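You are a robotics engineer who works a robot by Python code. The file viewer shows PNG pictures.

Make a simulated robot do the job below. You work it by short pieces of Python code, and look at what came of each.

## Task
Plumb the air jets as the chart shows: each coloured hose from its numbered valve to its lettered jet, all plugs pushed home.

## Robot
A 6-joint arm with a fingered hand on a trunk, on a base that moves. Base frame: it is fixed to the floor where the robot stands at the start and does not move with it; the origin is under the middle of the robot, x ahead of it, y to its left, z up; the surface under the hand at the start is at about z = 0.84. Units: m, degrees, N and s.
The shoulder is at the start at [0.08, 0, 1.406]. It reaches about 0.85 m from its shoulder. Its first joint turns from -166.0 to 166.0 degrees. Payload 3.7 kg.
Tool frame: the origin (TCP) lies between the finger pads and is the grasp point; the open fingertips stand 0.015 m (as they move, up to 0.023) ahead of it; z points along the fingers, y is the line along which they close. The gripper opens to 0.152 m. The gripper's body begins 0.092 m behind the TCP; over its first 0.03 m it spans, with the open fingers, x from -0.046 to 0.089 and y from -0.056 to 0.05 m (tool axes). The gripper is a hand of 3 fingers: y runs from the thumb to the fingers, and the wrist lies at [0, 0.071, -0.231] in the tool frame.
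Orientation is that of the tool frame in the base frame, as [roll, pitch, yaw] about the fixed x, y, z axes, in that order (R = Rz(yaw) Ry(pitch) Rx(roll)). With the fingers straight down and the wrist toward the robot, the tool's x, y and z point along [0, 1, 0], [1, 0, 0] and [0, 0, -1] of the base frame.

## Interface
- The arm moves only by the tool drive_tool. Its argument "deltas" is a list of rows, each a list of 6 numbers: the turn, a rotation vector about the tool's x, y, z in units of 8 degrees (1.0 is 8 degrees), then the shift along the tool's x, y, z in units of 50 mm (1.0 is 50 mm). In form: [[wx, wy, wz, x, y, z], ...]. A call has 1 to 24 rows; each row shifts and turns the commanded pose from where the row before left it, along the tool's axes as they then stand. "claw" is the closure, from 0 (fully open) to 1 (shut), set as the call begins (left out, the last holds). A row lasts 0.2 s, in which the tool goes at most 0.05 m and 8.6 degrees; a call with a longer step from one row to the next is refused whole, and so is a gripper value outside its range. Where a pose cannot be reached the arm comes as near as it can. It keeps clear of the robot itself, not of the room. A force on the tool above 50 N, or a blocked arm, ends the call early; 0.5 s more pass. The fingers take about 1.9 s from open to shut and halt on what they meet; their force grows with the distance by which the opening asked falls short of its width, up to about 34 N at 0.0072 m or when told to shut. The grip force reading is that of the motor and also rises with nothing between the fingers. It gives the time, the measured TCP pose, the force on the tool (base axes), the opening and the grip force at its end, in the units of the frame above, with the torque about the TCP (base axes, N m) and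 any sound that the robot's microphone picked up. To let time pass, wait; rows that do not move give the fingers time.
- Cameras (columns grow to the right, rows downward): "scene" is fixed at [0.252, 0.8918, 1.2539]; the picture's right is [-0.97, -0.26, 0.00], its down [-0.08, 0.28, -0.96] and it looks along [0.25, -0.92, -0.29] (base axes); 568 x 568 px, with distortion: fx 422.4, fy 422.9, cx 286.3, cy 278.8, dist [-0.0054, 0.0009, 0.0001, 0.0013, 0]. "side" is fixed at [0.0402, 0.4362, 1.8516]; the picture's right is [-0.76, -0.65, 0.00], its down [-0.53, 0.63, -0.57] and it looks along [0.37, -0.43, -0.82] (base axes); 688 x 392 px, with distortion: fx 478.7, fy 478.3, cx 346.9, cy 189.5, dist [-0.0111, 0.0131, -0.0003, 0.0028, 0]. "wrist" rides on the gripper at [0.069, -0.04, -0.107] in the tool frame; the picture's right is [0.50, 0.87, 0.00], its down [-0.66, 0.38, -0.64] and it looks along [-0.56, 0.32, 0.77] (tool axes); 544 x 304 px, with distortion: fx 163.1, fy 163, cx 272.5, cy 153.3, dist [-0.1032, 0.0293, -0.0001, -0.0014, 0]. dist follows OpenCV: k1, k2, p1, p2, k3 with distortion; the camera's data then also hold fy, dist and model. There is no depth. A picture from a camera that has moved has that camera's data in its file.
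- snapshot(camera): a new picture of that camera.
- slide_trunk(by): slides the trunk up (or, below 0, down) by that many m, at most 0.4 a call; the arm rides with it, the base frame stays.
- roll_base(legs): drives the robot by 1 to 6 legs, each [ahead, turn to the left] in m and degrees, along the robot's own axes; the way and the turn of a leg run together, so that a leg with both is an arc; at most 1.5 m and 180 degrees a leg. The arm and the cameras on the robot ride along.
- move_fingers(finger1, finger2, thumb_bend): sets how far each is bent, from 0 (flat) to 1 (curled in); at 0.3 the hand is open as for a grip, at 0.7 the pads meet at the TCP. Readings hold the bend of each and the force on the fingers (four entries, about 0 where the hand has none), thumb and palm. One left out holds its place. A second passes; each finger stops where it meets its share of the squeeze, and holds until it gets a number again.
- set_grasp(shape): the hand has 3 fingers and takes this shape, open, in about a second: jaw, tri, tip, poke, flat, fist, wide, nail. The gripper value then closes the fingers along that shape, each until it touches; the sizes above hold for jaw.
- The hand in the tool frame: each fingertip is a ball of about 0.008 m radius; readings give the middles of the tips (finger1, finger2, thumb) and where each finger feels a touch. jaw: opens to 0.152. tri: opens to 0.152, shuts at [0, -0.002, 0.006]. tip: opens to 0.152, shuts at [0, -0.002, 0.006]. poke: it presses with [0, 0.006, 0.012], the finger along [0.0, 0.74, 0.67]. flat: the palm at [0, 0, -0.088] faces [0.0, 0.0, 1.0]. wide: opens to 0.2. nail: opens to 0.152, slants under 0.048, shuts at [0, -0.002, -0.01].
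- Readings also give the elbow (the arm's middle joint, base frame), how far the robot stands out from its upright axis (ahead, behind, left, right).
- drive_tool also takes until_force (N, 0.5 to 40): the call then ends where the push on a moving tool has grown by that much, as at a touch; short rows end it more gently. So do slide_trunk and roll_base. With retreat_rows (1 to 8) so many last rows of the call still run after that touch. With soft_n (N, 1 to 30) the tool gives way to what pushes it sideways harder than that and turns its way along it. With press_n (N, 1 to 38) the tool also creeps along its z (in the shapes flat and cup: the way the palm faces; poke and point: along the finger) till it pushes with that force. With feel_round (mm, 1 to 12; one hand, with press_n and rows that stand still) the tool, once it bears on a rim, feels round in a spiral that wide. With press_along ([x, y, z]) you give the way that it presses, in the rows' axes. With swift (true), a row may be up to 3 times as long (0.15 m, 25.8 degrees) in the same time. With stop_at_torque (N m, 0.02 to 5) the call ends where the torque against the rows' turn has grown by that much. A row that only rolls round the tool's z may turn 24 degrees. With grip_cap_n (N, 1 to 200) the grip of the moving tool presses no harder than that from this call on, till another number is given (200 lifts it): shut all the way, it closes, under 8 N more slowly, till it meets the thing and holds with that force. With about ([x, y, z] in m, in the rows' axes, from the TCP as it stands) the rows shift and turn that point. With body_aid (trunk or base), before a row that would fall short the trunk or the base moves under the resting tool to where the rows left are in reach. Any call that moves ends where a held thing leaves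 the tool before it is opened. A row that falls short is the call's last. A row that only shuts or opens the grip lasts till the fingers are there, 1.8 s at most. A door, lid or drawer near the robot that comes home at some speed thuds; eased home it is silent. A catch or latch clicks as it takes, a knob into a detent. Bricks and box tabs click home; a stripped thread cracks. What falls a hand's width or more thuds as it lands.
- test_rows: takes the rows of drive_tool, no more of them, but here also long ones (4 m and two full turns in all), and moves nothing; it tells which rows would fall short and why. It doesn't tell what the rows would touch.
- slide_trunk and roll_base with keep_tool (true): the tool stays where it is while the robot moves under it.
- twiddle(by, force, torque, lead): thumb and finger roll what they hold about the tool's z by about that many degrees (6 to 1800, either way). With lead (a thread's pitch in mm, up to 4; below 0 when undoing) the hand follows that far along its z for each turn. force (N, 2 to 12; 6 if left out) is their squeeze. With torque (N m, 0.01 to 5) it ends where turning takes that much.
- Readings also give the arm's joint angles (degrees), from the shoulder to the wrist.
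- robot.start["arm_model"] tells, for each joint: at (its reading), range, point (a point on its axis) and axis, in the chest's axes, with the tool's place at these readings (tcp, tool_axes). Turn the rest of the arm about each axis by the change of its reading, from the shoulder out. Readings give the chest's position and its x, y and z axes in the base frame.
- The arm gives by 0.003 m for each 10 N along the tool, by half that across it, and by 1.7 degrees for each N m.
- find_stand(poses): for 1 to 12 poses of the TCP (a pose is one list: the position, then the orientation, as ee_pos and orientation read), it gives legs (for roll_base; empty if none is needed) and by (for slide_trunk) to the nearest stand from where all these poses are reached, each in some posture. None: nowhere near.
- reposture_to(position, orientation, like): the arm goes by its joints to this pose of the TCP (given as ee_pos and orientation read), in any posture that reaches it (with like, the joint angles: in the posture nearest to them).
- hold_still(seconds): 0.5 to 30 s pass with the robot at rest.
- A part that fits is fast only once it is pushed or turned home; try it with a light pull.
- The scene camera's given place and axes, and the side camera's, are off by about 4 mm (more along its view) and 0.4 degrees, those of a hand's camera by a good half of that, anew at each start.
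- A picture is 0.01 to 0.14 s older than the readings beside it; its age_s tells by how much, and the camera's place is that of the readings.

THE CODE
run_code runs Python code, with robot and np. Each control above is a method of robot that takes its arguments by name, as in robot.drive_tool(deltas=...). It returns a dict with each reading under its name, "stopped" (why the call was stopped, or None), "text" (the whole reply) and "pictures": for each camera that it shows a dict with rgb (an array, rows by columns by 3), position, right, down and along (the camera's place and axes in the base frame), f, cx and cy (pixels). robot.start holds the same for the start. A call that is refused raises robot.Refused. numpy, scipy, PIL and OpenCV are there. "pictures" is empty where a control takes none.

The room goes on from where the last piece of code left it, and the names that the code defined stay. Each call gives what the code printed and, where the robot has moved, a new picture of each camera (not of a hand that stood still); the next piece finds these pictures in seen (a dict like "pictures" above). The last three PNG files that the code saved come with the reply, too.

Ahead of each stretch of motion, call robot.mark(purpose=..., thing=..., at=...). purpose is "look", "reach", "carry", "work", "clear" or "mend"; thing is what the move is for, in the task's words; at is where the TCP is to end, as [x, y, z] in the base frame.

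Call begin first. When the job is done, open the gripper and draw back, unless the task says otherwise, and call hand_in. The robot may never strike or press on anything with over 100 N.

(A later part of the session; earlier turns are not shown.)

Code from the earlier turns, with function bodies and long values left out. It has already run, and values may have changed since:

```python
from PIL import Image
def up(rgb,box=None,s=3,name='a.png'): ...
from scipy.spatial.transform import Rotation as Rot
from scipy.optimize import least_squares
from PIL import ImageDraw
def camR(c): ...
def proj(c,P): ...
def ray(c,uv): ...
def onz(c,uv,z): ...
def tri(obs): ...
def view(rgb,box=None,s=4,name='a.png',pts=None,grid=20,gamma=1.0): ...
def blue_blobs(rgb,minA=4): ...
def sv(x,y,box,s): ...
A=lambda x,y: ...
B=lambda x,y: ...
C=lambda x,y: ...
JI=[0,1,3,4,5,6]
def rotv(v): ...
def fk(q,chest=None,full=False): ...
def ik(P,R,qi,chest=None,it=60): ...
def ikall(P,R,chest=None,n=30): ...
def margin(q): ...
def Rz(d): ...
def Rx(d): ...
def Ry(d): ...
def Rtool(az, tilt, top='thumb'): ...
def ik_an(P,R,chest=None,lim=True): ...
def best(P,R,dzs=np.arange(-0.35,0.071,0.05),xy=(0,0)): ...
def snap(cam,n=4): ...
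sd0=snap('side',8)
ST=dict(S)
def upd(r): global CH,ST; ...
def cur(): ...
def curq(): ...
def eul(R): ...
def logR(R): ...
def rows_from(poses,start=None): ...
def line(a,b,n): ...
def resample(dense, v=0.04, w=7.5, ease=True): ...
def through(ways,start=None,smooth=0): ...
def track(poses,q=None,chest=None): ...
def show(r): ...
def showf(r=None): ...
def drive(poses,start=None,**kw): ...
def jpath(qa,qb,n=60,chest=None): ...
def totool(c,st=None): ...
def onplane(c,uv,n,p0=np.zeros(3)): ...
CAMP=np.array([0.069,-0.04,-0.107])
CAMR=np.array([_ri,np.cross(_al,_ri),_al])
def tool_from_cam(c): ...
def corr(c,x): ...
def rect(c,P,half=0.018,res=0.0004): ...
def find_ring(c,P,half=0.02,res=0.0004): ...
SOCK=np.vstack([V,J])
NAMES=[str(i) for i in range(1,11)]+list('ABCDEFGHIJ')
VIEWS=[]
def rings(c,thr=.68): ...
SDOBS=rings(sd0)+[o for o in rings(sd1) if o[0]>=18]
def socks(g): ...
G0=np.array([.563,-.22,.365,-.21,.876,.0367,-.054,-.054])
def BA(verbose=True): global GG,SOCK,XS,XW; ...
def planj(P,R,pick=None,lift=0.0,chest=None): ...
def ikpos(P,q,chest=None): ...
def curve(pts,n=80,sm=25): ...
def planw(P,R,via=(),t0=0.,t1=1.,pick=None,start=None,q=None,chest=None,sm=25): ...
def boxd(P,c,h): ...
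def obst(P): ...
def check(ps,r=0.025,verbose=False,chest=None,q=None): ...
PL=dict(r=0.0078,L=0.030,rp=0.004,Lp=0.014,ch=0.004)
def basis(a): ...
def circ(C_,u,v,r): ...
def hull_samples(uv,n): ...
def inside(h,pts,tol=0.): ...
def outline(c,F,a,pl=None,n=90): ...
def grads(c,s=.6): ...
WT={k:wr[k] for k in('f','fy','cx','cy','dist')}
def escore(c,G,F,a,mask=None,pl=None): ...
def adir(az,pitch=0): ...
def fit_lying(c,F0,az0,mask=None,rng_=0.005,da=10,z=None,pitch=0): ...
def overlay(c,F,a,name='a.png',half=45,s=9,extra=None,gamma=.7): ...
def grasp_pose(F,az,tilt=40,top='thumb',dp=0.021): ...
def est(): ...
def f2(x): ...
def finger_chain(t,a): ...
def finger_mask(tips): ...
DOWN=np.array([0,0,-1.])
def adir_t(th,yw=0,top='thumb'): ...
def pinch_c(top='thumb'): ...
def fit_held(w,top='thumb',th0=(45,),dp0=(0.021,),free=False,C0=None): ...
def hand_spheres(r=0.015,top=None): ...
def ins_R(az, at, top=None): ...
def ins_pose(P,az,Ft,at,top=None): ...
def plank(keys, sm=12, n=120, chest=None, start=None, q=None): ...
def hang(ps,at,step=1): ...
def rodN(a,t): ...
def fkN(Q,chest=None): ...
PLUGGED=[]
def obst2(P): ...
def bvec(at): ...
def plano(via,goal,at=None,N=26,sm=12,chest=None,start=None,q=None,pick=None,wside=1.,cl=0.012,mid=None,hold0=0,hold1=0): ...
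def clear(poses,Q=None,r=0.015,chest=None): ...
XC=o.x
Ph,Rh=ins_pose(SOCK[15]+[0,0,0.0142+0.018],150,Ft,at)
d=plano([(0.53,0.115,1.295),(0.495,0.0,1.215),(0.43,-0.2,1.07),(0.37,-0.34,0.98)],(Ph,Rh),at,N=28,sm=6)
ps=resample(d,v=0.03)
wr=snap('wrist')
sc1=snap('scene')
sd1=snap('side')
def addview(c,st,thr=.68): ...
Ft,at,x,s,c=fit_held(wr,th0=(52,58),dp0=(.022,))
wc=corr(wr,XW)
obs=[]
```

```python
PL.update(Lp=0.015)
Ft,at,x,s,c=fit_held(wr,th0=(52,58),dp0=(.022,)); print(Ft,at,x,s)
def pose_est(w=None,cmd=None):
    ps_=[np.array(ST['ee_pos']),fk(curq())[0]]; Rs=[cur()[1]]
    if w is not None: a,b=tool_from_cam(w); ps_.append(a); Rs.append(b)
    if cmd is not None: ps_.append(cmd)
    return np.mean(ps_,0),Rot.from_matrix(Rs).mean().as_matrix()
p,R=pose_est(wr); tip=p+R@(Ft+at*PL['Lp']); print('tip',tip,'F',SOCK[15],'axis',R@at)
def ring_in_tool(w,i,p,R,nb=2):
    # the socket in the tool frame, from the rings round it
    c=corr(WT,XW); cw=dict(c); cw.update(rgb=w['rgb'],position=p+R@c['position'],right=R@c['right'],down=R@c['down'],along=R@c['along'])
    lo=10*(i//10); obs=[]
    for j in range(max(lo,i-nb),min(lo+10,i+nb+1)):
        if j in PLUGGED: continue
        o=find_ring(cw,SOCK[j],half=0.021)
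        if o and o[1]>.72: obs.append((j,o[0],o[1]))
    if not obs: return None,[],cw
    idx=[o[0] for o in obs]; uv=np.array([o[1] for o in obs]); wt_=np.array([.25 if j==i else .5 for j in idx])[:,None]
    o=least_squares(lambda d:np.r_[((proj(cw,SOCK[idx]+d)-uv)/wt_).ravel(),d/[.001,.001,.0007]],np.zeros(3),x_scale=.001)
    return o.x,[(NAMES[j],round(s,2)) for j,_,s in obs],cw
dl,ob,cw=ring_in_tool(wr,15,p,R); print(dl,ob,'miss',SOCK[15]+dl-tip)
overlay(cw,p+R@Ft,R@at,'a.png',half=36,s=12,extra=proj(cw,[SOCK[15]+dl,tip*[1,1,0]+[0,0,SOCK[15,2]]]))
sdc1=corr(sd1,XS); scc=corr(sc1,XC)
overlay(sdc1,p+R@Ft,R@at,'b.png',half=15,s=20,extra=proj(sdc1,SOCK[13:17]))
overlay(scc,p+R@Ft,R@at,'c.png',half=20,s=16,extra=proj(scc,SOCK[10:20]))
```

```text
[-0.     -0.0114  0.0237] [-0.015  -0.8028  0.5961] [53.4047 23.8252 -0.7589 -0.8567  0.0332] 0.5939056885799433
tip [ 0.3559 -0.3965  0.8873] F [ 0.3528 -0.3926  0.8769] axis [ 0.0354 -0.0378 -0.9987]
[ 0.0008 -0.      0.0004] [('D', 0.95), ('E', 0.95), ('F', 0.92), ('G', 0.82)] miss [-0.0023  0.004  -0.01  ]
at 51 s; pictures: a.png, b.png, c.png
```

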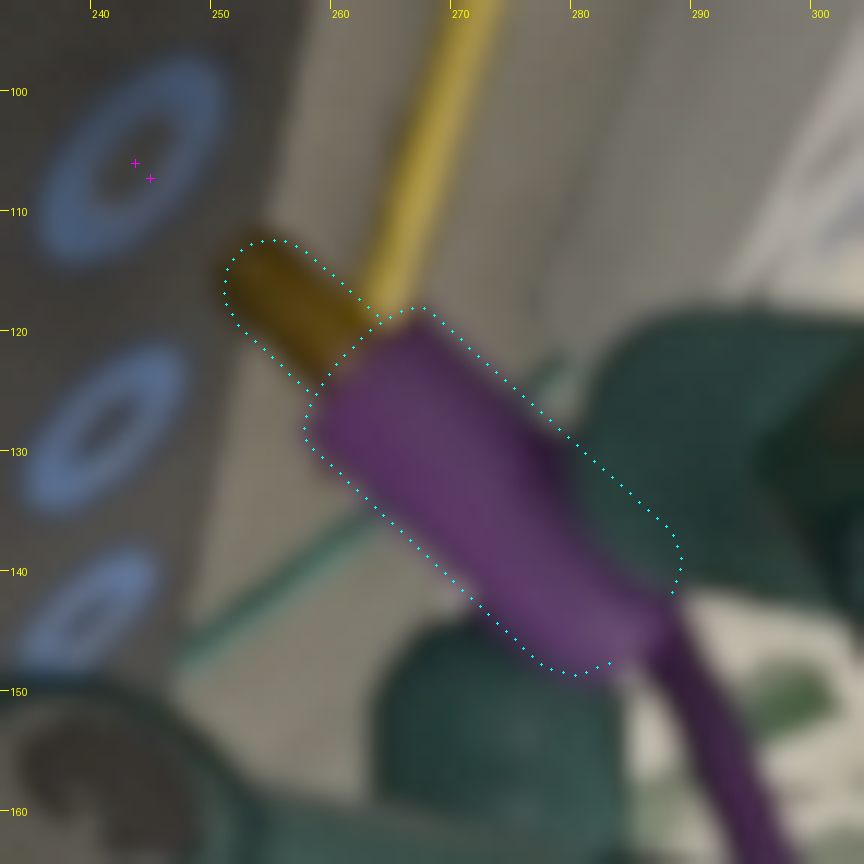

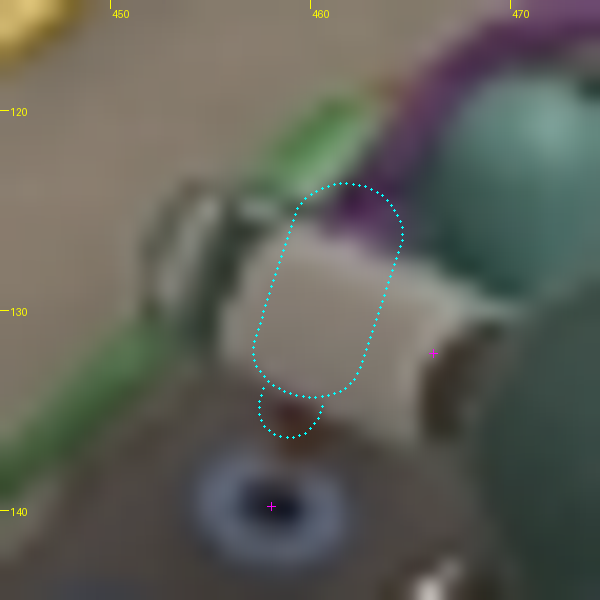

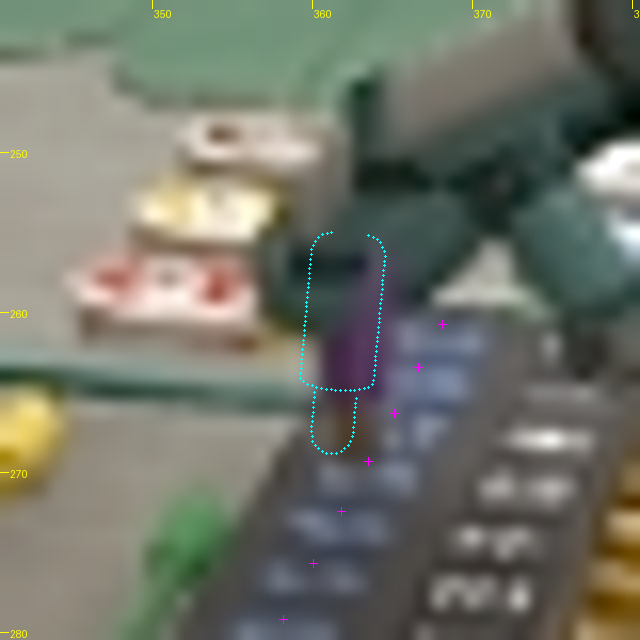

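```python
robot.mark(purpose='work',thing='push the purple plug home in jet F',at=[0.341,-0.388,0.897])
def align(p,R,Ft,at,tipgoal):
    a=R@at; w=np.cross(a,DOWN); R2=rotv(w/np.linalg.norm(w)*np.arcsin(np.linalg.norm(w)))@R
    return tipgoal-R2@(Ft+at*PL['Lp']),R2
tg=tip+np.array([-0.0015,0.0028,-0.006])
g=align(p,R,Ft,at,tg)
r=drive(line((p,R),g,2),start=(p,R))
wrB=snap('wrist')
r=drive(line(g,(g[0]+[0,0,-0.012],g[1]),12),start=g,until_force=2.5); showf(); print(r['wrist_torque'])
wr=snap('wrist')
view(wrB['rgb'],(225,85,305,165),11,'a.png',gamma=.6,grid=10)
view(wr['rgb'],(225,85,305,165),11,'b.png',gamma=.6,grid=10)
```

```text
t 51.8 stop None pos [0.3429, -0.3867, 0.9197] rpy [126.8, -0.8, 59.6] F [0.3, 0.3, -0.5] w 0.0398 ff 7.8 q [66.3, 8.2, 0.0, 83.4, 8.4, -81.4, -36.2] chest [0.0, -0.0004, 1.4755]
t 54.9 stop stopped in row 11: the force on the tool changed by as much as was asked; the commanded pose now lies on the row's line, as far along as the tool got pos [0.3433, -0.3857, 0.9128] rpy [126.7, -0.7, 59.4] F [0.0, 0.0, 0.8] w 0.0398 ff 7.3 q [66.2, 8.3, 0.0, 81.7, 8.4, -79.6, -36.4] chest [-0.0001, -0.0003, 1.4755]
bend [0.66, 0.65, 1.0] forces [7.5, 7.3, 0.1, 0.0, 0.1, 0.0] tips [[0.0127, 0.0075, 0.009], [-0.0131, 0.0069, 0.009], [0.0, 0.0306, -0.0403]] {'touch': [[0.0066, 0.0069, 0.0089], [-0.0069, 0.008, 0.0095], None]}
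[-0.02, -0.03, -0.02]
at 55 s; pictures: scene, wrist, side, a.png, b.png
```

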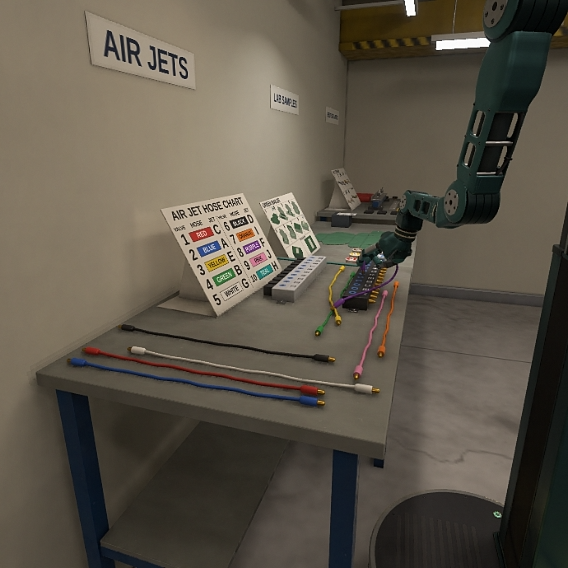

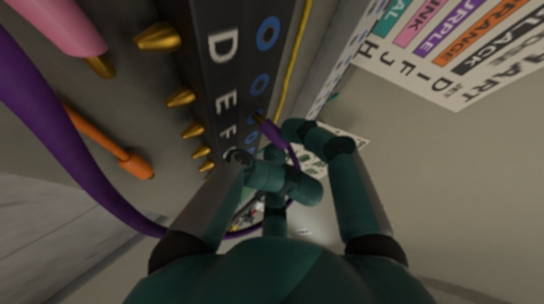

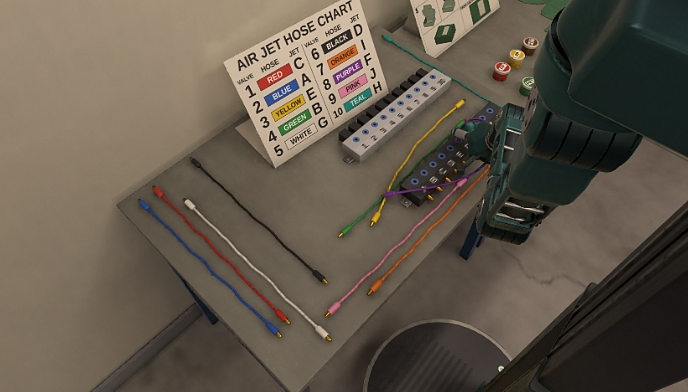

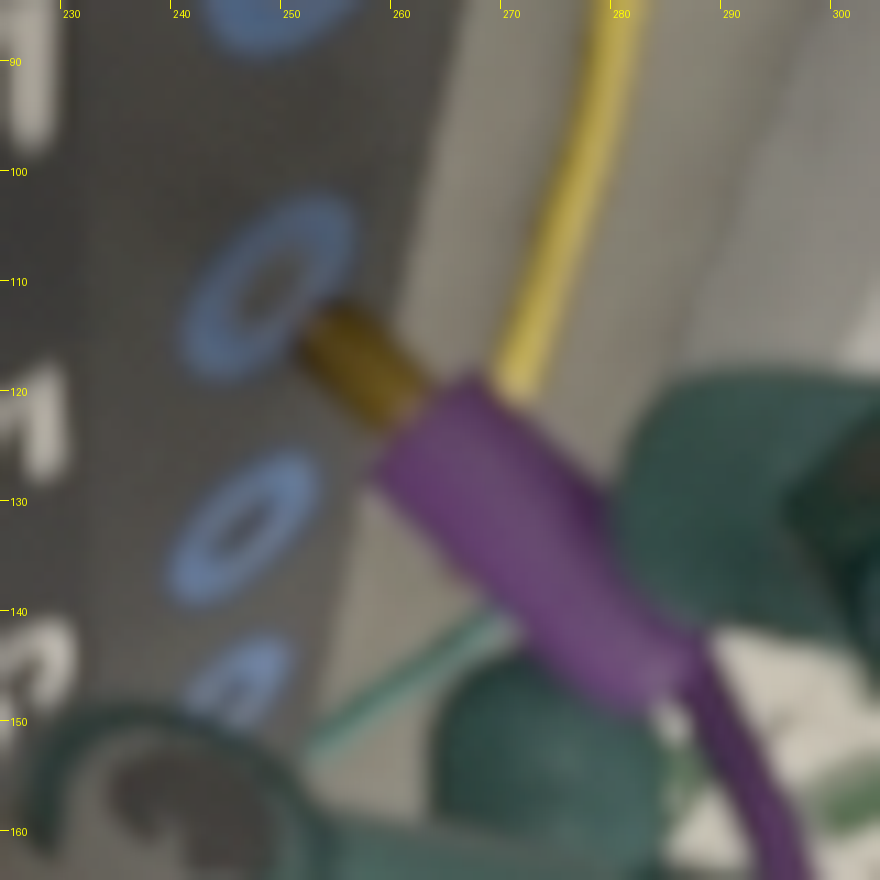

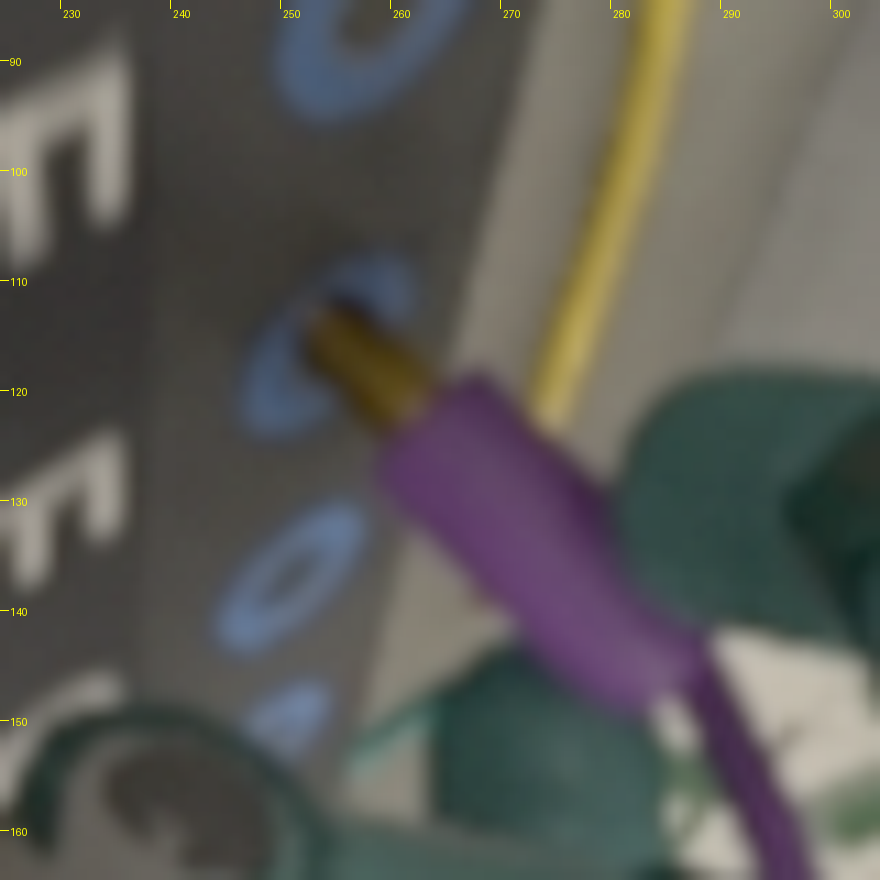

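```python
Ft2,at2,x,s,c=fit_held(wr,th0=(50,55),dp0=(.023,)); print(Ft2,at2,x,s)
p,R=pose_est(wr); tip=p+R@(Ft2+at2*PL['Lp']); dl,ob,cw=ring_in_tool(wr,15,p,R); print(dl,ob,'miss',SOCK[15]+dl-tip,'axis',R@at2)
r=drive(line((p,R),(p+[0,0,-0.008],R),8),start=(p,R),until_force=7); showf(); print(r['wrist_torque'])
wr=snap('wrist')
view(wr['rgb'],(225,85,305,165),11,'b.png',gamma=.6,grid=10)
```

```text
[-0.0002 -0.0106  0.025 ] [-0.0053 -0.772   0.6356] [50.5368 23.9296 -1.0813 -0.3031  0.1373] 0.5905399385661276
[0.001  0.0002 0.0005] [('D', 0.96), ('E', 0.95), ('G', 0.81)] miss [-0.0022  0.0014  0.0031] axis [ 0.0451 -0.0178 -0.9988]
t 56.8 stop None pos [0.3425, -0.3862, 0.9071] rpy [126.3, -0.6, 59.5] F [0.5, -0.6, 8.1] w 0.0398 ff 7.0 q [66.2, 8.5, 0.0, 80.1, 8.6, -77.8, -36.7] chest [-0.0013, 0.0017, 1.4759]
bend [0.65, 0.65, 1.0] forces [7.2, 6.6, 0.1, 0.0, 0.0, 0.0] tips [[0.0127, 0.0075, 0.009], [-0.0131, 0.0069, 0.009], [0.0, 0.0306, -0.0403]] {'touch': [[0.0073, 0.0068, 0.0094], [-0.0073, 0.0081, 0.0096], None]}
[0.0, -0.07, -0.01]
at 57 s; pictures: scene, wrist, side, b.png
```

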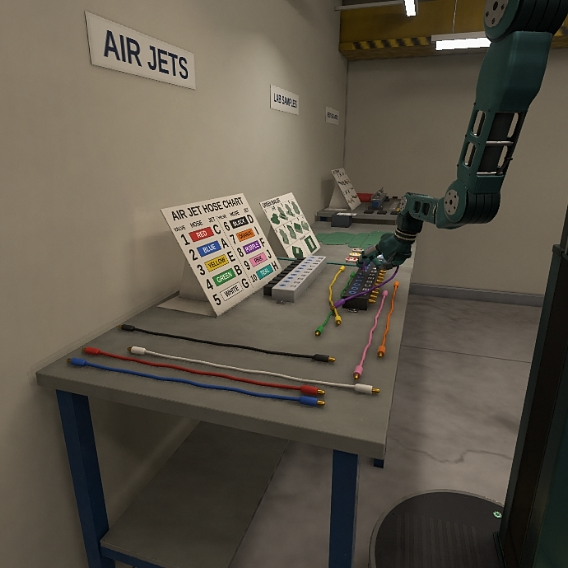

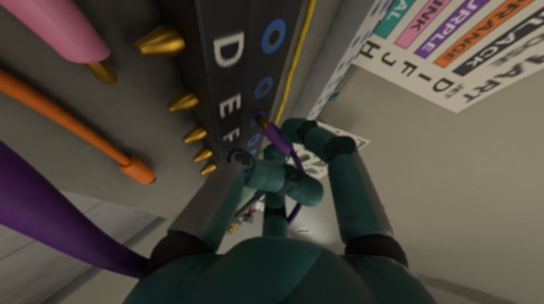

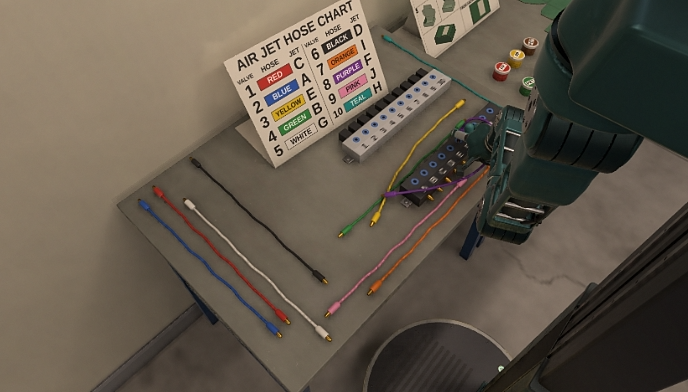

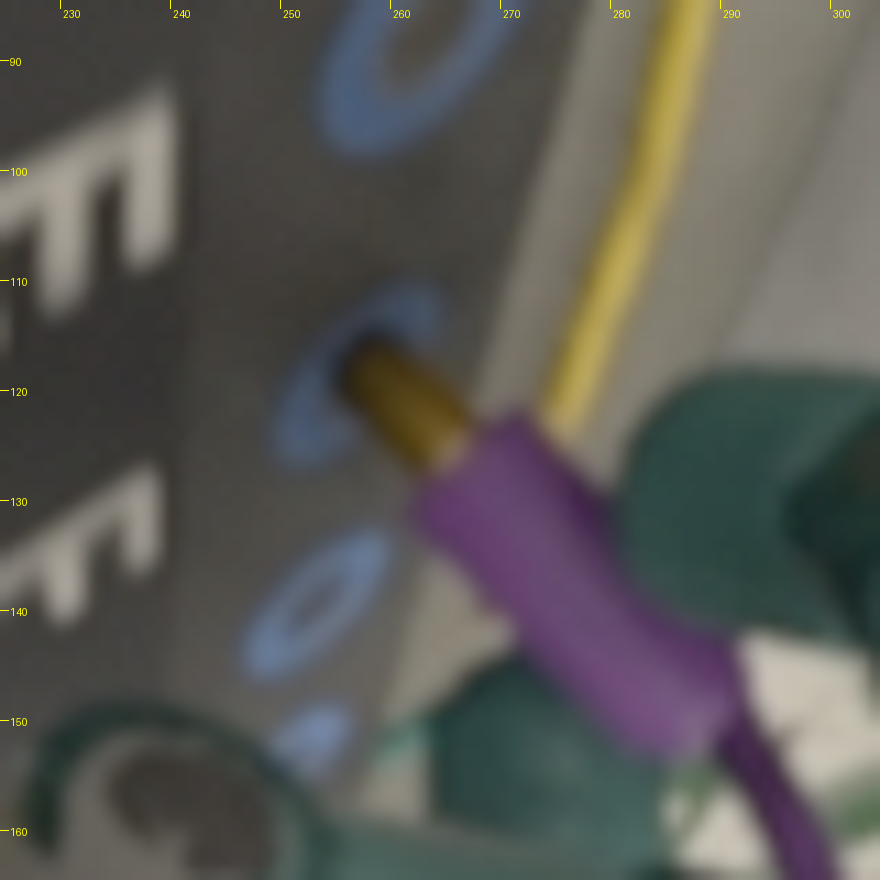

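```python
wr=snap('wrist',10)
Ft3,at3,x,s,c=fit_held(wr,th0=(50,55),dp0=(.017,.02,)); print(Ft3,at3,x,s)
p,R=pose_est(wr); tip=p+R@(Ft3+at3*PL['Lp']); dl,ob,cw=ring_in_tool(wr,15,p,R); print(dl,ob,'miss',SOCK[15]+dl-tip,'axis',R@at3)
ut=proj(cw,tip)[0]; print('tip on top plane',onz(cw,ut,SOCK[15,2]+dl[2])-(SOCK[15]+dl))
c0=corr(VIEWS[2]['c'],XW)
ims=[rect(c0,SOCK[13],.016,.00008)[0],rect(cw,SOCK[15]+dl,.016,.00008)[0],rect(cw,SOCK[14]+dl,.016,.00008)[0]]
im=Image.fromarray((255*(np.hstack(ims)[::-1]/255.)**.6).astype(np.uint8)); d=ImageDraw.Draw(im)
for k in range(3):
    for rr in (4,5,10.5): d.ellipse([k*401+200-rr*12.5,200-rr*12.5,k*401+200+rr*12.5,200+rr*12.5],outline=(255,255,0))
im.save('a.png')
view(wr['rgb'],(50,20,130,90),12,'b.png',gamma=.6,grid=10)
overlay(cw,p+R@Ft3,R@at3,'c.png',half=22,s=22,extra=proj(cw,circ(SOCK[15]+dl,np.array([1.,0,0]),np.array([0,1.,0]),.0045)[::2]),gamma=.5)
```

```text
[-0.0002 -0.0068  0.0216] [ 0.0012 -0.76    0.6499] [49.4636 18.8715 -0.4908  0.0706  0.0249] 0.5745206395990675
[0.0007 0.0003 0.0004] [('D', 0.96), ('E', 0.95), ('F', 0.73), ('G', 0.78)] miss [-0.0025  0.0019  0.0023] axis [ 0.0697 -0.0273 -0.9972]
tip on top plane [-0.0002  0.0026  0.    ]
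at 57 s; pictures: a.png, b.png, c.png
```

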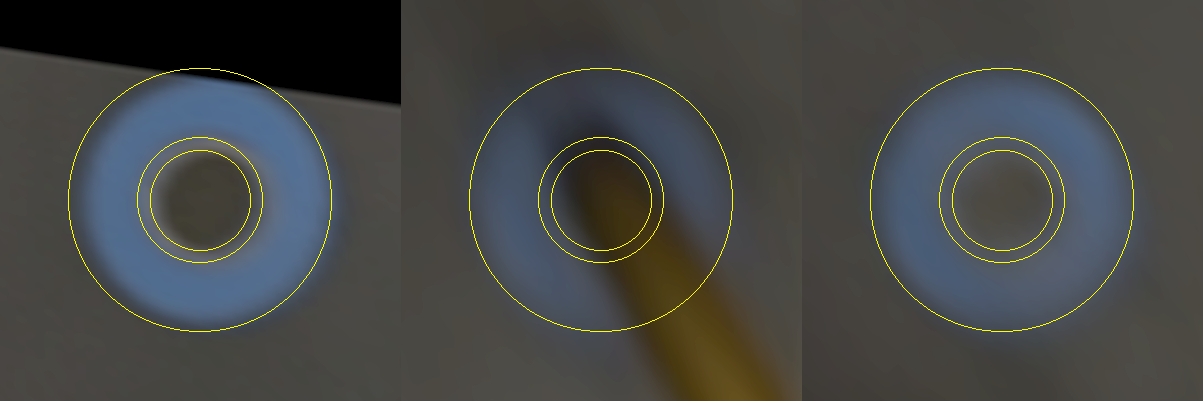

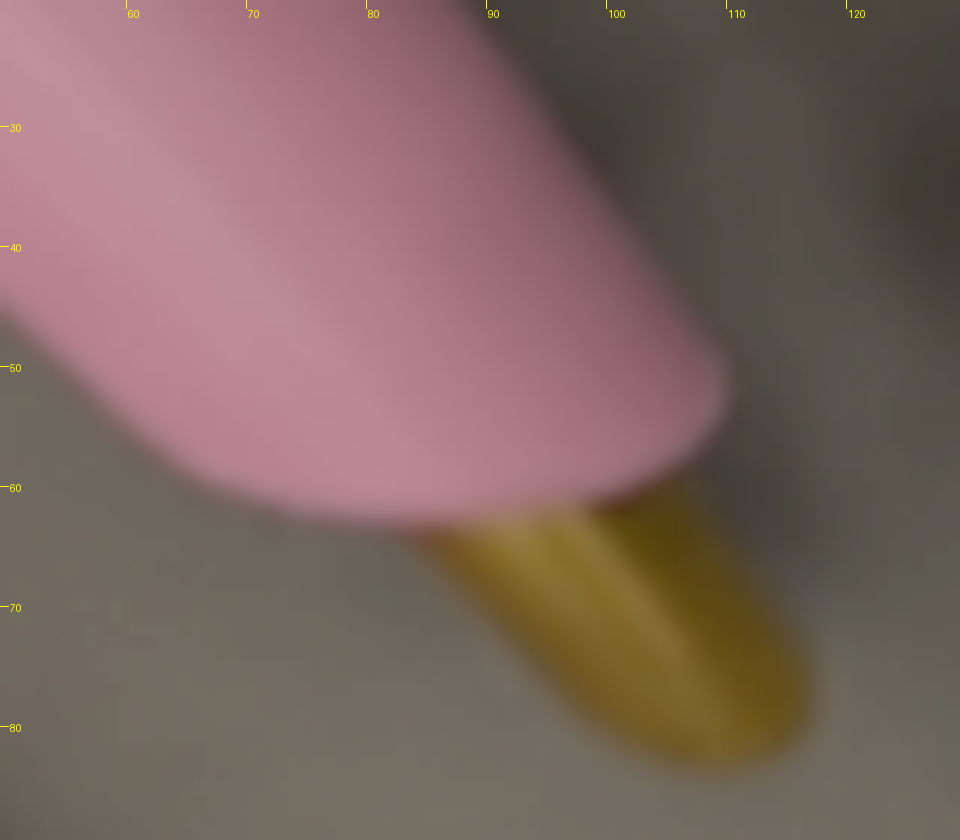

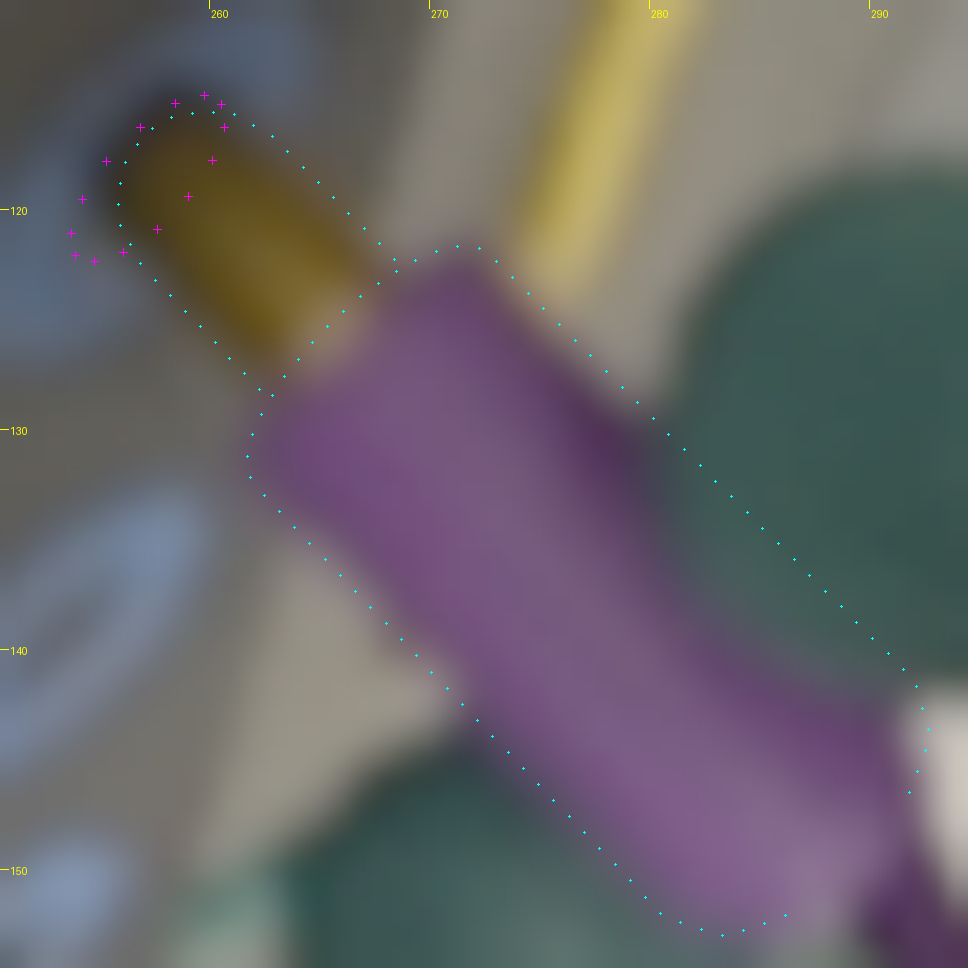

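```python
p,R=pose_est(wr); 
# the arm is bent by the 8 N: the commanded pose lies about 2 mm lower
r=drive([(p+[0,0,0.003],R),(p+[0,0,0.0055],R)],start=(p,R))
r=upd(robot.move_fingers(finger1=1.0,finger2=1.0)); show(r); showf()
wr=snap('wrist',6)
Ft,at,x,s,c=fit_held(wr,th0=(48,53),dp0=(.019,)); print(Ft,at,x,s)
p,R=pose_est(wr); tip=p+R@(Ft+at*PL['Lp']); dl,ob,cw=ring_in_tool(wr,15,p,R); print(dl,ob,'miss',SOCK[15]+dl-tip,'axis',R@at)
overlay(cw,p+R@Ft,R@at,'c.png',half=25,s=18,extra=proj(cw,circ(SOCK[15]+dl,np.array([1.,0,0]),np.array([0,1.,0]),.004)[::2]),gamma=.5)
```

```text
t 57.5 stop None pos [0.3438, -0.3852, 0.9085] rpy [126.8, -0.8, 59.5] F [0.6, -0.4, -0.1] w 0.0398 ff 6.8 q [66.0, 8.4, 0.0, 80.9, 8.4, -79.0, -36.3] chest [0.0005, -0.0005, 1.4737]
t 58.5 stop None pos [0.3438, -0.3855, 0.909] rpy [126.7, -0.8, 59.5] F [0.5, 0.7, -1.1] w 0.0389 ff 10.0 q [66.1, 8.4, 0.0, 80.9, 8.4, -79.0, -36.4] chest [0.0003, -0.0005, 1.4738]
bend [0.67, 0.66, 1.0] forces [9.8, 9.8, 0.0, 0.0, 0.0, 0.1] tips [[0.0122, 0.0067, 0.0071], [-0.0134, 0.0066, 0.0075], [0.0, 0.0306, -0.0403]] {'touch': [[0.006, 0.007, 0.0084], [-0.0069, 0.0088, 0.0077], None]}
[-0.0004 -0.0083  0.0199] [ 0.0069 -0.785   0.6195] [51.7194 19.5495 -0.6361  0.3966  0.0714] 0.5669623341739212
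[ 0.0006  0.0009 -0.0002] [('D', 0.95), ('E', 0.94), ('F', 0.75), ('G', 0.79)] miss [-0.0006 -0.0003  0.0011] axis [ 0.034   0.0037 -0.9994]
at 59 s; pictures: scene, wrist, side, c.png
```

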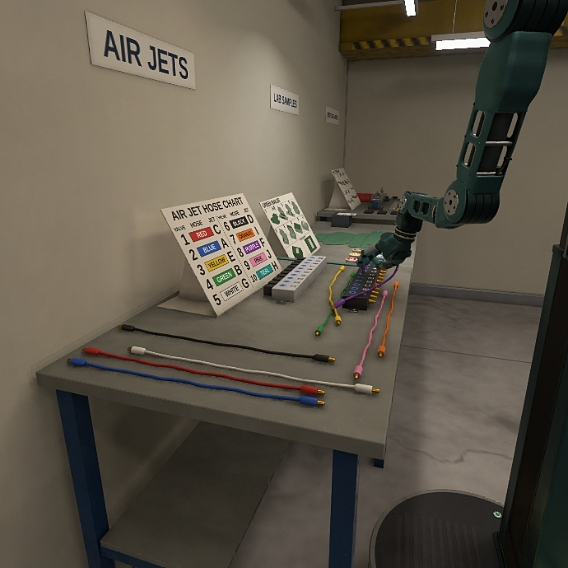

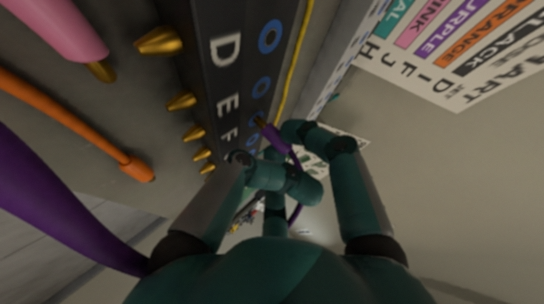

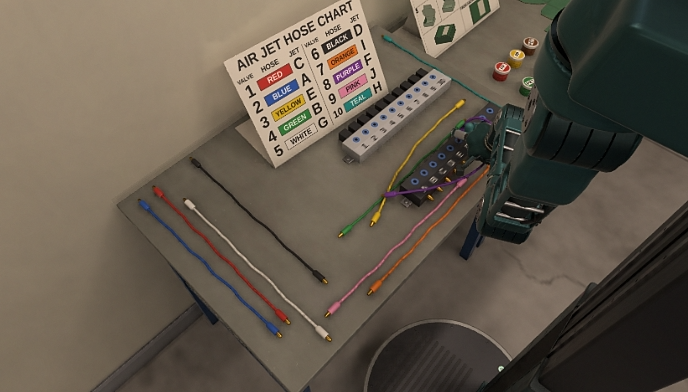

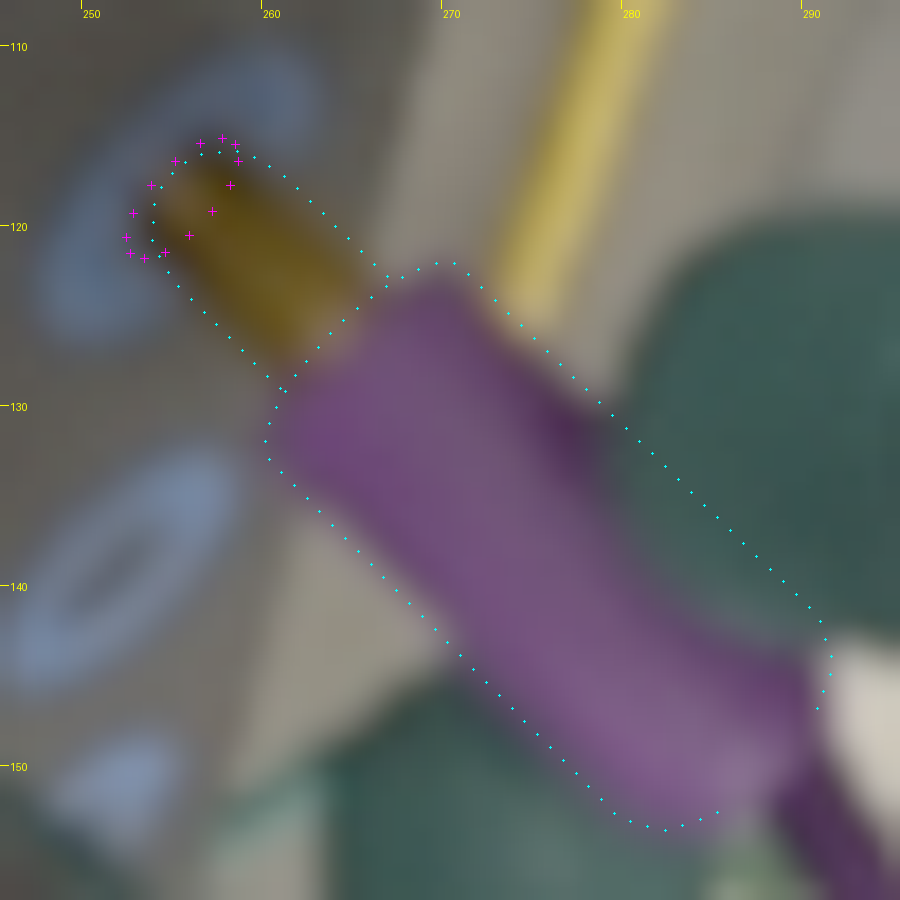

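```python
p,R=pose_est(wr)
r=drive(line((p,R),(p+[0,0,-0.010],R),10),start=(p,R),until_force=4); showf(); print(r['wrist_torque'])
wr=snap('wrist',6)
Ft,at,x,s,c=fit_held(wr,th0=(48,53),dp0=(.019,)); print(Ft,at,x,s)
p,R=pose_est(wr); tip=p+R@(Ft+at*PL['Lp']); dl,ob,cw=ring_in_tool(wr,15,p,R); print(p,dl,ob,'miss',SOCK[15]+dl-tip,'axis',R@at)
overlay(cw,p+R@Ft,R@at,'c.png',half=25,s=18,extra=proj(cw,circ(SOCK[15]+dl,np.array([1.,0,0]),np.array([0,1.,0]),.004)[::2]),gamma=.5)
```

```text
t 64.0 stop stopped in row 7: the force on the tool changed by as much as was asked; the commanded pose now lies on the row's line, as far along as the tool got pos [0.344, -0.3875, 0.9077] rpy [126.7, -0.7, 59.6] F [0.5, 0.9, 1.3] w 0.0389 ff 10.2 q [66.2, 8.5, 0.0, 80.4, 8.5, -78.5, -36.6] chest [0.0003, -0.0003, 1.4738]
bend [0.67, 0.66, 1.0] forces [9.6, 9.6, 0.0, 0.0, 0.0, 0.0] tips [[0.0122, 0.0067, 0.0071], [-0.0134, 0.0066, 0.0075], [0.0, 0.0306, -0.0403]] {'touch': [[0.0068, 0.0078, 0.0075], [-0.0071, 0.0076, 0.008], None]}
[0.0, -0.03, -0.06]
[-0.0007 -0.0076  0.0203] [-0.0036 -0.7537  0.6572] [48.9107 19.2829 -0.3944 -0.2055  0.0078] 0.5644237262791221
[ 0.3438 -0.3872  0.9076] [ 0.0007  0.0002 -0.0001] [('D', 0.95), ('E', 0.94), ('F', 0.74), ('G', 0.79)] miss [-0.0012  0.0016  0.0024] axis [ 0.0707 -0.0305 -0.997 ]
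at 65 s; pictures: scene, wrist, side, c.png
```

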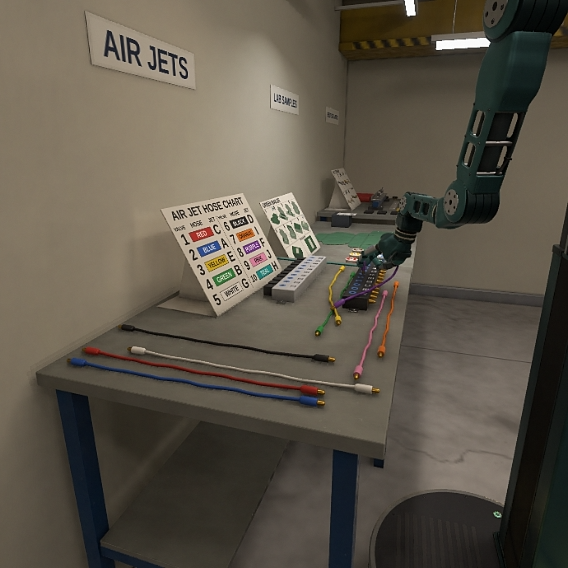

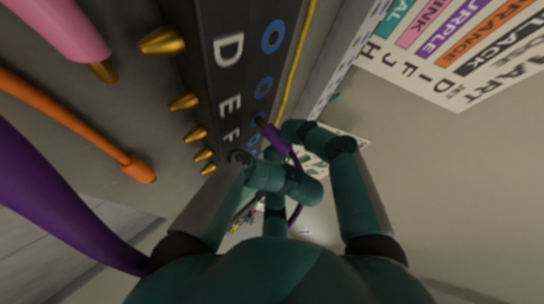

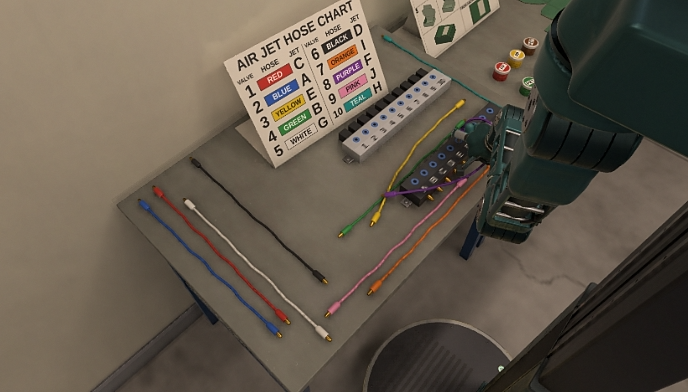

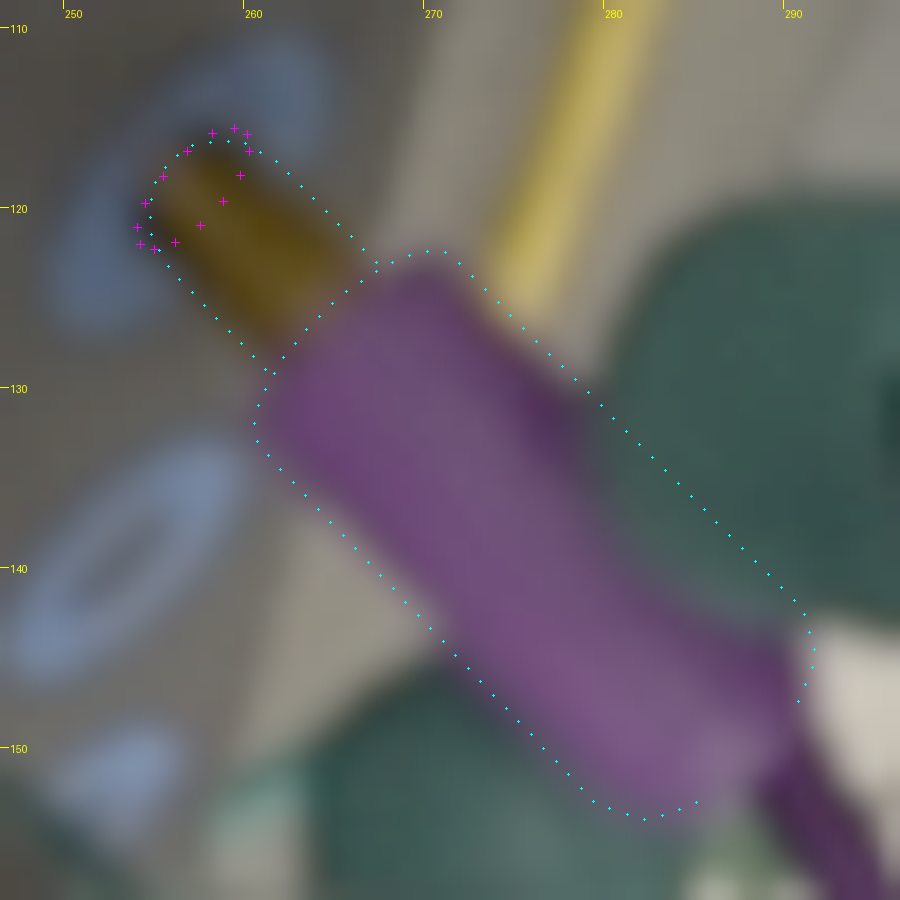

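```python
p,R=cur()
r=upd(robot.drive_tool(deltas=[[0]*6]*2,press_n=6,press_along=[float(x) for x in R.T@DOWN],feel_round=4)); show(r); showf(); print(r['text'][-600:])
wr=snap('wrist',6)
Ft,at,x,s,c=fit_held(wr,th0=(48,53),dp0=(.016,.019,)); print(Ft,at,x,s)
p,R=pose_est(wr); tip=p+R@(Ft+at*PL['Lp']); dl,ob,cw=ring_in_tool(wr,15,p,R); print(p,dl,ob,'miss',SOCK[15]+dl-tip,'axis',R@at)
overlay(cw,p+R@Ft,R@at,'c.png',half=25,s=18,extra=proj(cw,circ(SOCK[15]+dl,np.array([1.,0,0]),np.array([0,1.,0]),.004)[::2]),gamma=.5)
```

```text
t 79.1 stop stopped in row 2: it sank and bears again, or is held from two sides; the commanded pose is now the measured one pos [0.3446, -0.3883, 0.9001] rpy [125.0, -0.8, 59.7] F [0.4, 0.8, 1.5] w 0.0389 ff 8.9 q [66.8, 8.3, 0.0, 78.2, 9.8, -75.0, -37.9] chest [0.0003, -0.0002, 1.4737]
bend [0.67, 0.66, 1.0] forces [9.6, 9.0, 0.0, 0.0, 0.0, 0.1] tips [[0.0122, 0.0067, 0.0071], [-0.0134, 0.0066, 0.0075], [0.0, 0.0306, -0.0403]] {'touch': [[0.0053, 0.0072, 0.0086], [-0.0074, 0.0075, 0.0079], None], 'the tool went since the first touch': [0.0008, -0.0017, -0.0065]}
74, 0.0075, 0.0079], -]
joint angles: [66.8, 8.3, 0.0, 78.2, 9.8, -75.0, -37.9]
elbow: [0.1138, -0.0781, 1.1407]
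joints allow a turn about the tool's z of: [230.0, -100.0]
the tool went since the first touch: [0.0008, -0.0017, -0.0065]
trunk travel left (down, up): [-0.835, 0.005]
robot x, y, heading: [0.0006, -0.0011, -0.0]
stands out: [0.373, 0.268, 0.304, 0.428]
chest position: [0.0003, -0.0002, 1.4737]
chest axes: [[1.0, 0.0001, 0.0], [-0.0001, 1.0, -0.0001], [0.0, 0.0001, 1.0]]
stopped in row 2: it sank and bears again, or is held from two sides; the commanded pose is now the measured one
[-0.0015 -0.0062  0.021 ] [-0.0426 -0.6879  0.7246] [43.5106 18.7643 -0.1291 -2.4424 -0.0976] 0.4665428979231204
[ 0.3443 -0.3882  0.9005] [ 0.0006  0.0003 -0.0003] [('D', 0.94), ('E', 0.93), ('F', 0.74), ('G', 0.74)] miss [-0.0044  0.0058  0.008 ] axis [ 0.1566 -0.1256 -0.9796]
at 79 s; pictures: scene, wrist, side, c.png
```

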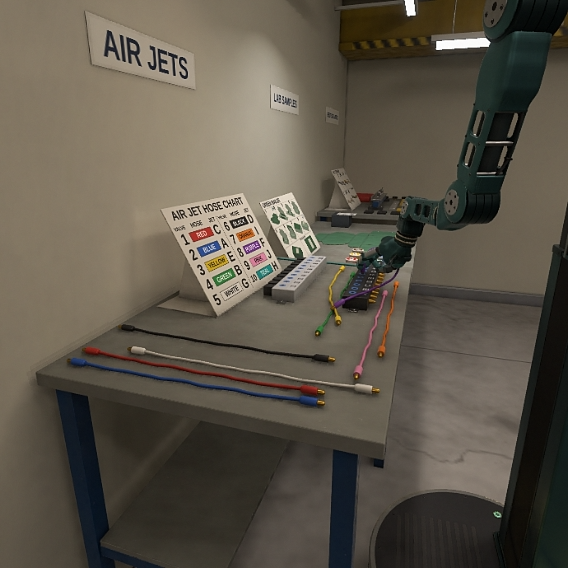

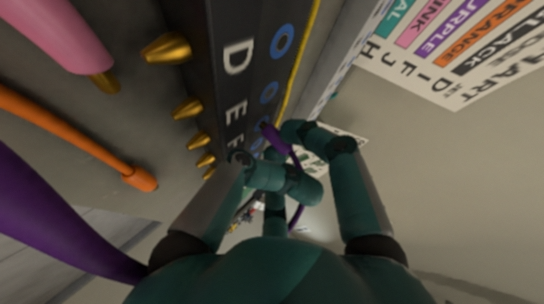

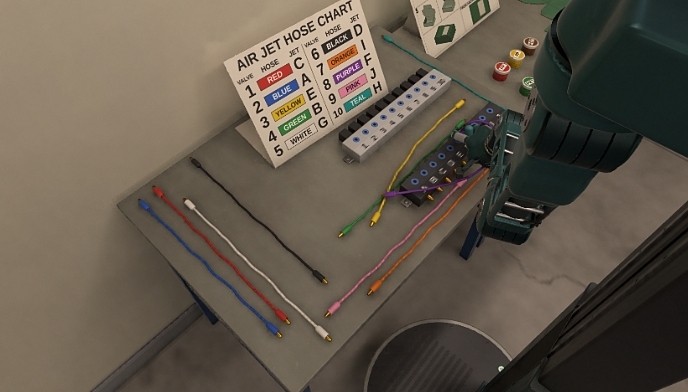

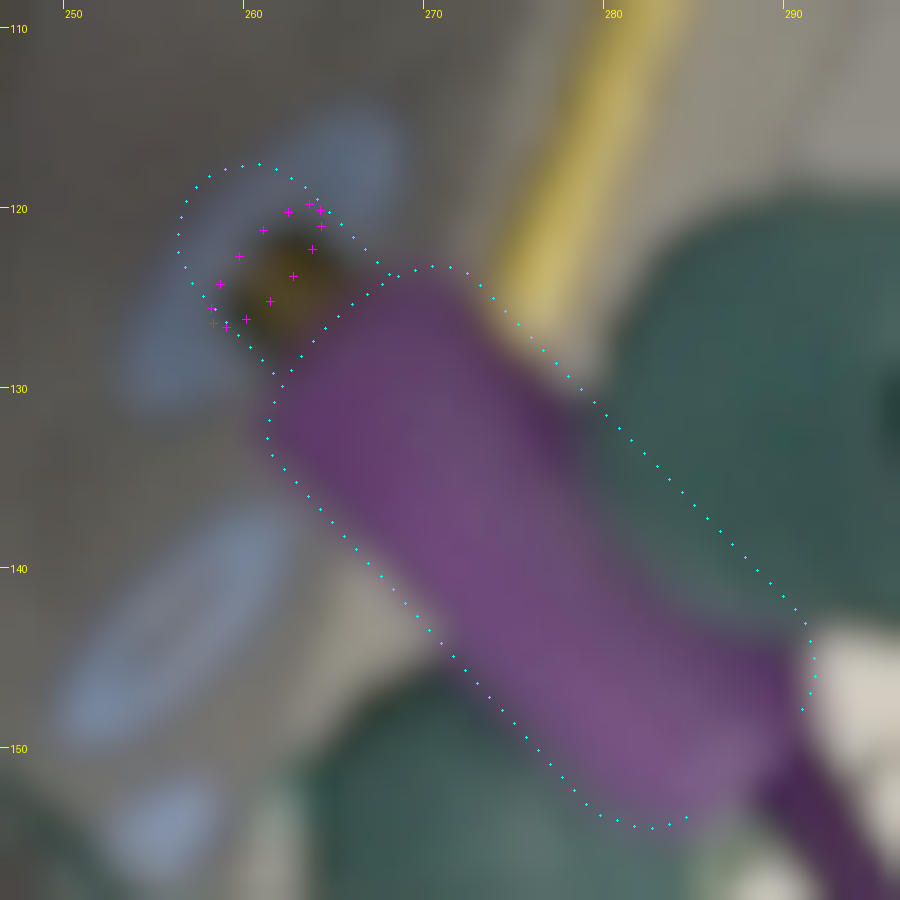

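```python
def BA(verbose=True,along=(-0.0005,0.0004)):
    global SOCK,XW,XS,GG
    n=len(VIEWS)
    def res(x):
        g=x[:8]; xw=x[8:14]; xs=x[14:20]; So=socks(g); r=[]
        for j,v in enumerate(VIEWS):
            e=x[20+6*j:26+6*j]
            if v['obs']:
                c=corr(v['c'],xw+e); r.append(((proj(c,So[[i for i,_ in v['obs']]])-np.array([u for _,u in v['obs']]))/.25).ravel())
            r.append(e/np.r_[[.0006]*3,[.002]*3])
        r.append(((proj(corr(sd0,xs),So[[i for i,_ in SDOBS]])-np.array([u for _,u in SDOBS]))/.2).ravel())
        r.append((xw-[0,0,along[0],0,0,0])/np.r_[.002,.002,along[1],[.004]*3]); r.append(xs/np.r_[.003,.003,.006,[.006]*3])
        return np.concatenate(r)
    o=least_squares(res,np.r_[G0,np.zeros(12+6*n)],loss='soft_l1',x_scale='jac'); x=o.x
    GG=x[:8]; XW=x[8:14]; XS=x[14:20]; SOCK=socks(GG)
    if verbose: print('rms',np.sqrt(np.mean(o.fun**2)),'\nG',GG,'\nXW',XW,'\nXS',XS); print(x[20:].reshape(-1,6))
def recam(w,p,R):
    d=dict(w); d.update(position=p+R@CAMP,right=R@CAMR[0],down=R@CAMR[1],along=R@CAMR[2]); return d
for v in VIEWS:
    st=v['st']; ch=(np.array(st['chest position']),np.array(st['chest axes']).T); a,b=tool_from_cam(v['c']); f_=fk(np.array(st['joint angles'])[JI],ch)
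    print(a,st['ee_pos'],f_[0],np.degrees(logR(b.T@f_[1])))
    if 'done' not in v: v['c']=recam(v['c'],(a+st['ee_pos']+f_[0])/3,Rot.from_matrix([b,f_[1],Rot.from_euler('xyz',st['orientation'],degrees=True).as_matrix()]).mean().as_matrix()); v['done']=1
BA()
Ft,at,x,s,c=fit_held(wr,th0=(48,),dp0=(.019,)); print(Ft,at,x,s)
p,R=pose_est(wr); dl,ob,cw=ring_in_tool(wr,15,p,R); C0=p+R@pinch_c(); print(dl,'pinch rel. socket',C0-SOCK[15]-dl,'fit axis',R@at)
```

```text
[ 0.4745 -0.3647  1.0555] [0.4762, -0.3636, 1.0547] [ 0.4774 -0.3634  1.0548] [-0.0085 -0.0159 -0.0311]
[ 0.4732 -0.2765  0.9356] [0.4736, -0.2751, 0.9371] [ 0.4726 -0.2758  0.9351] [-0.0258 -0.0171  0.0492]
[ 0.3433 -0.3891  0.9247] [0.3445, -0.3894, 0.9246] [ 0.3438 -0.389   0.9257] [-0.0523  0.0377 -0.0987]
rms 0.48285122638712974 
G [ 0.5617 -0.2205  0.3639 -0.2104  0.8753  0.0367 -0.0502 -0.0501] 
XW [-0.0023 -0.002  -0.0008 -0.0016  0.001  -0.0004] 
XS [ 0.0022 -0.0014  0.0156 -0.0008  0.0021 -0.0014]
[[ 0.0002  0.0005  0.     -0.0023  0.0004  0.0008]
 [-0.0001 -0.0002 -0.0001  0.0007 -0.0005 -0.0003]
 [-0.0002 -0.0003 -0.0008  0.0005  0.0004 -0.0006]]
[-0.0016 -0.007   0.0225] [-0.0444 -0.6755  0.736 ] [42.5478 20.4711 -0.2021 -2.544  -0.1104] 0.4667289724364583
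[-0.0001 -0.0004 -0.0007] pinch rel. socket [-0.0022  0.0004  0.027 ] fit axis [ 0.1698 -0.1355 -0.9761]
at 79 s; pictures: none, as the robot has not moved
```

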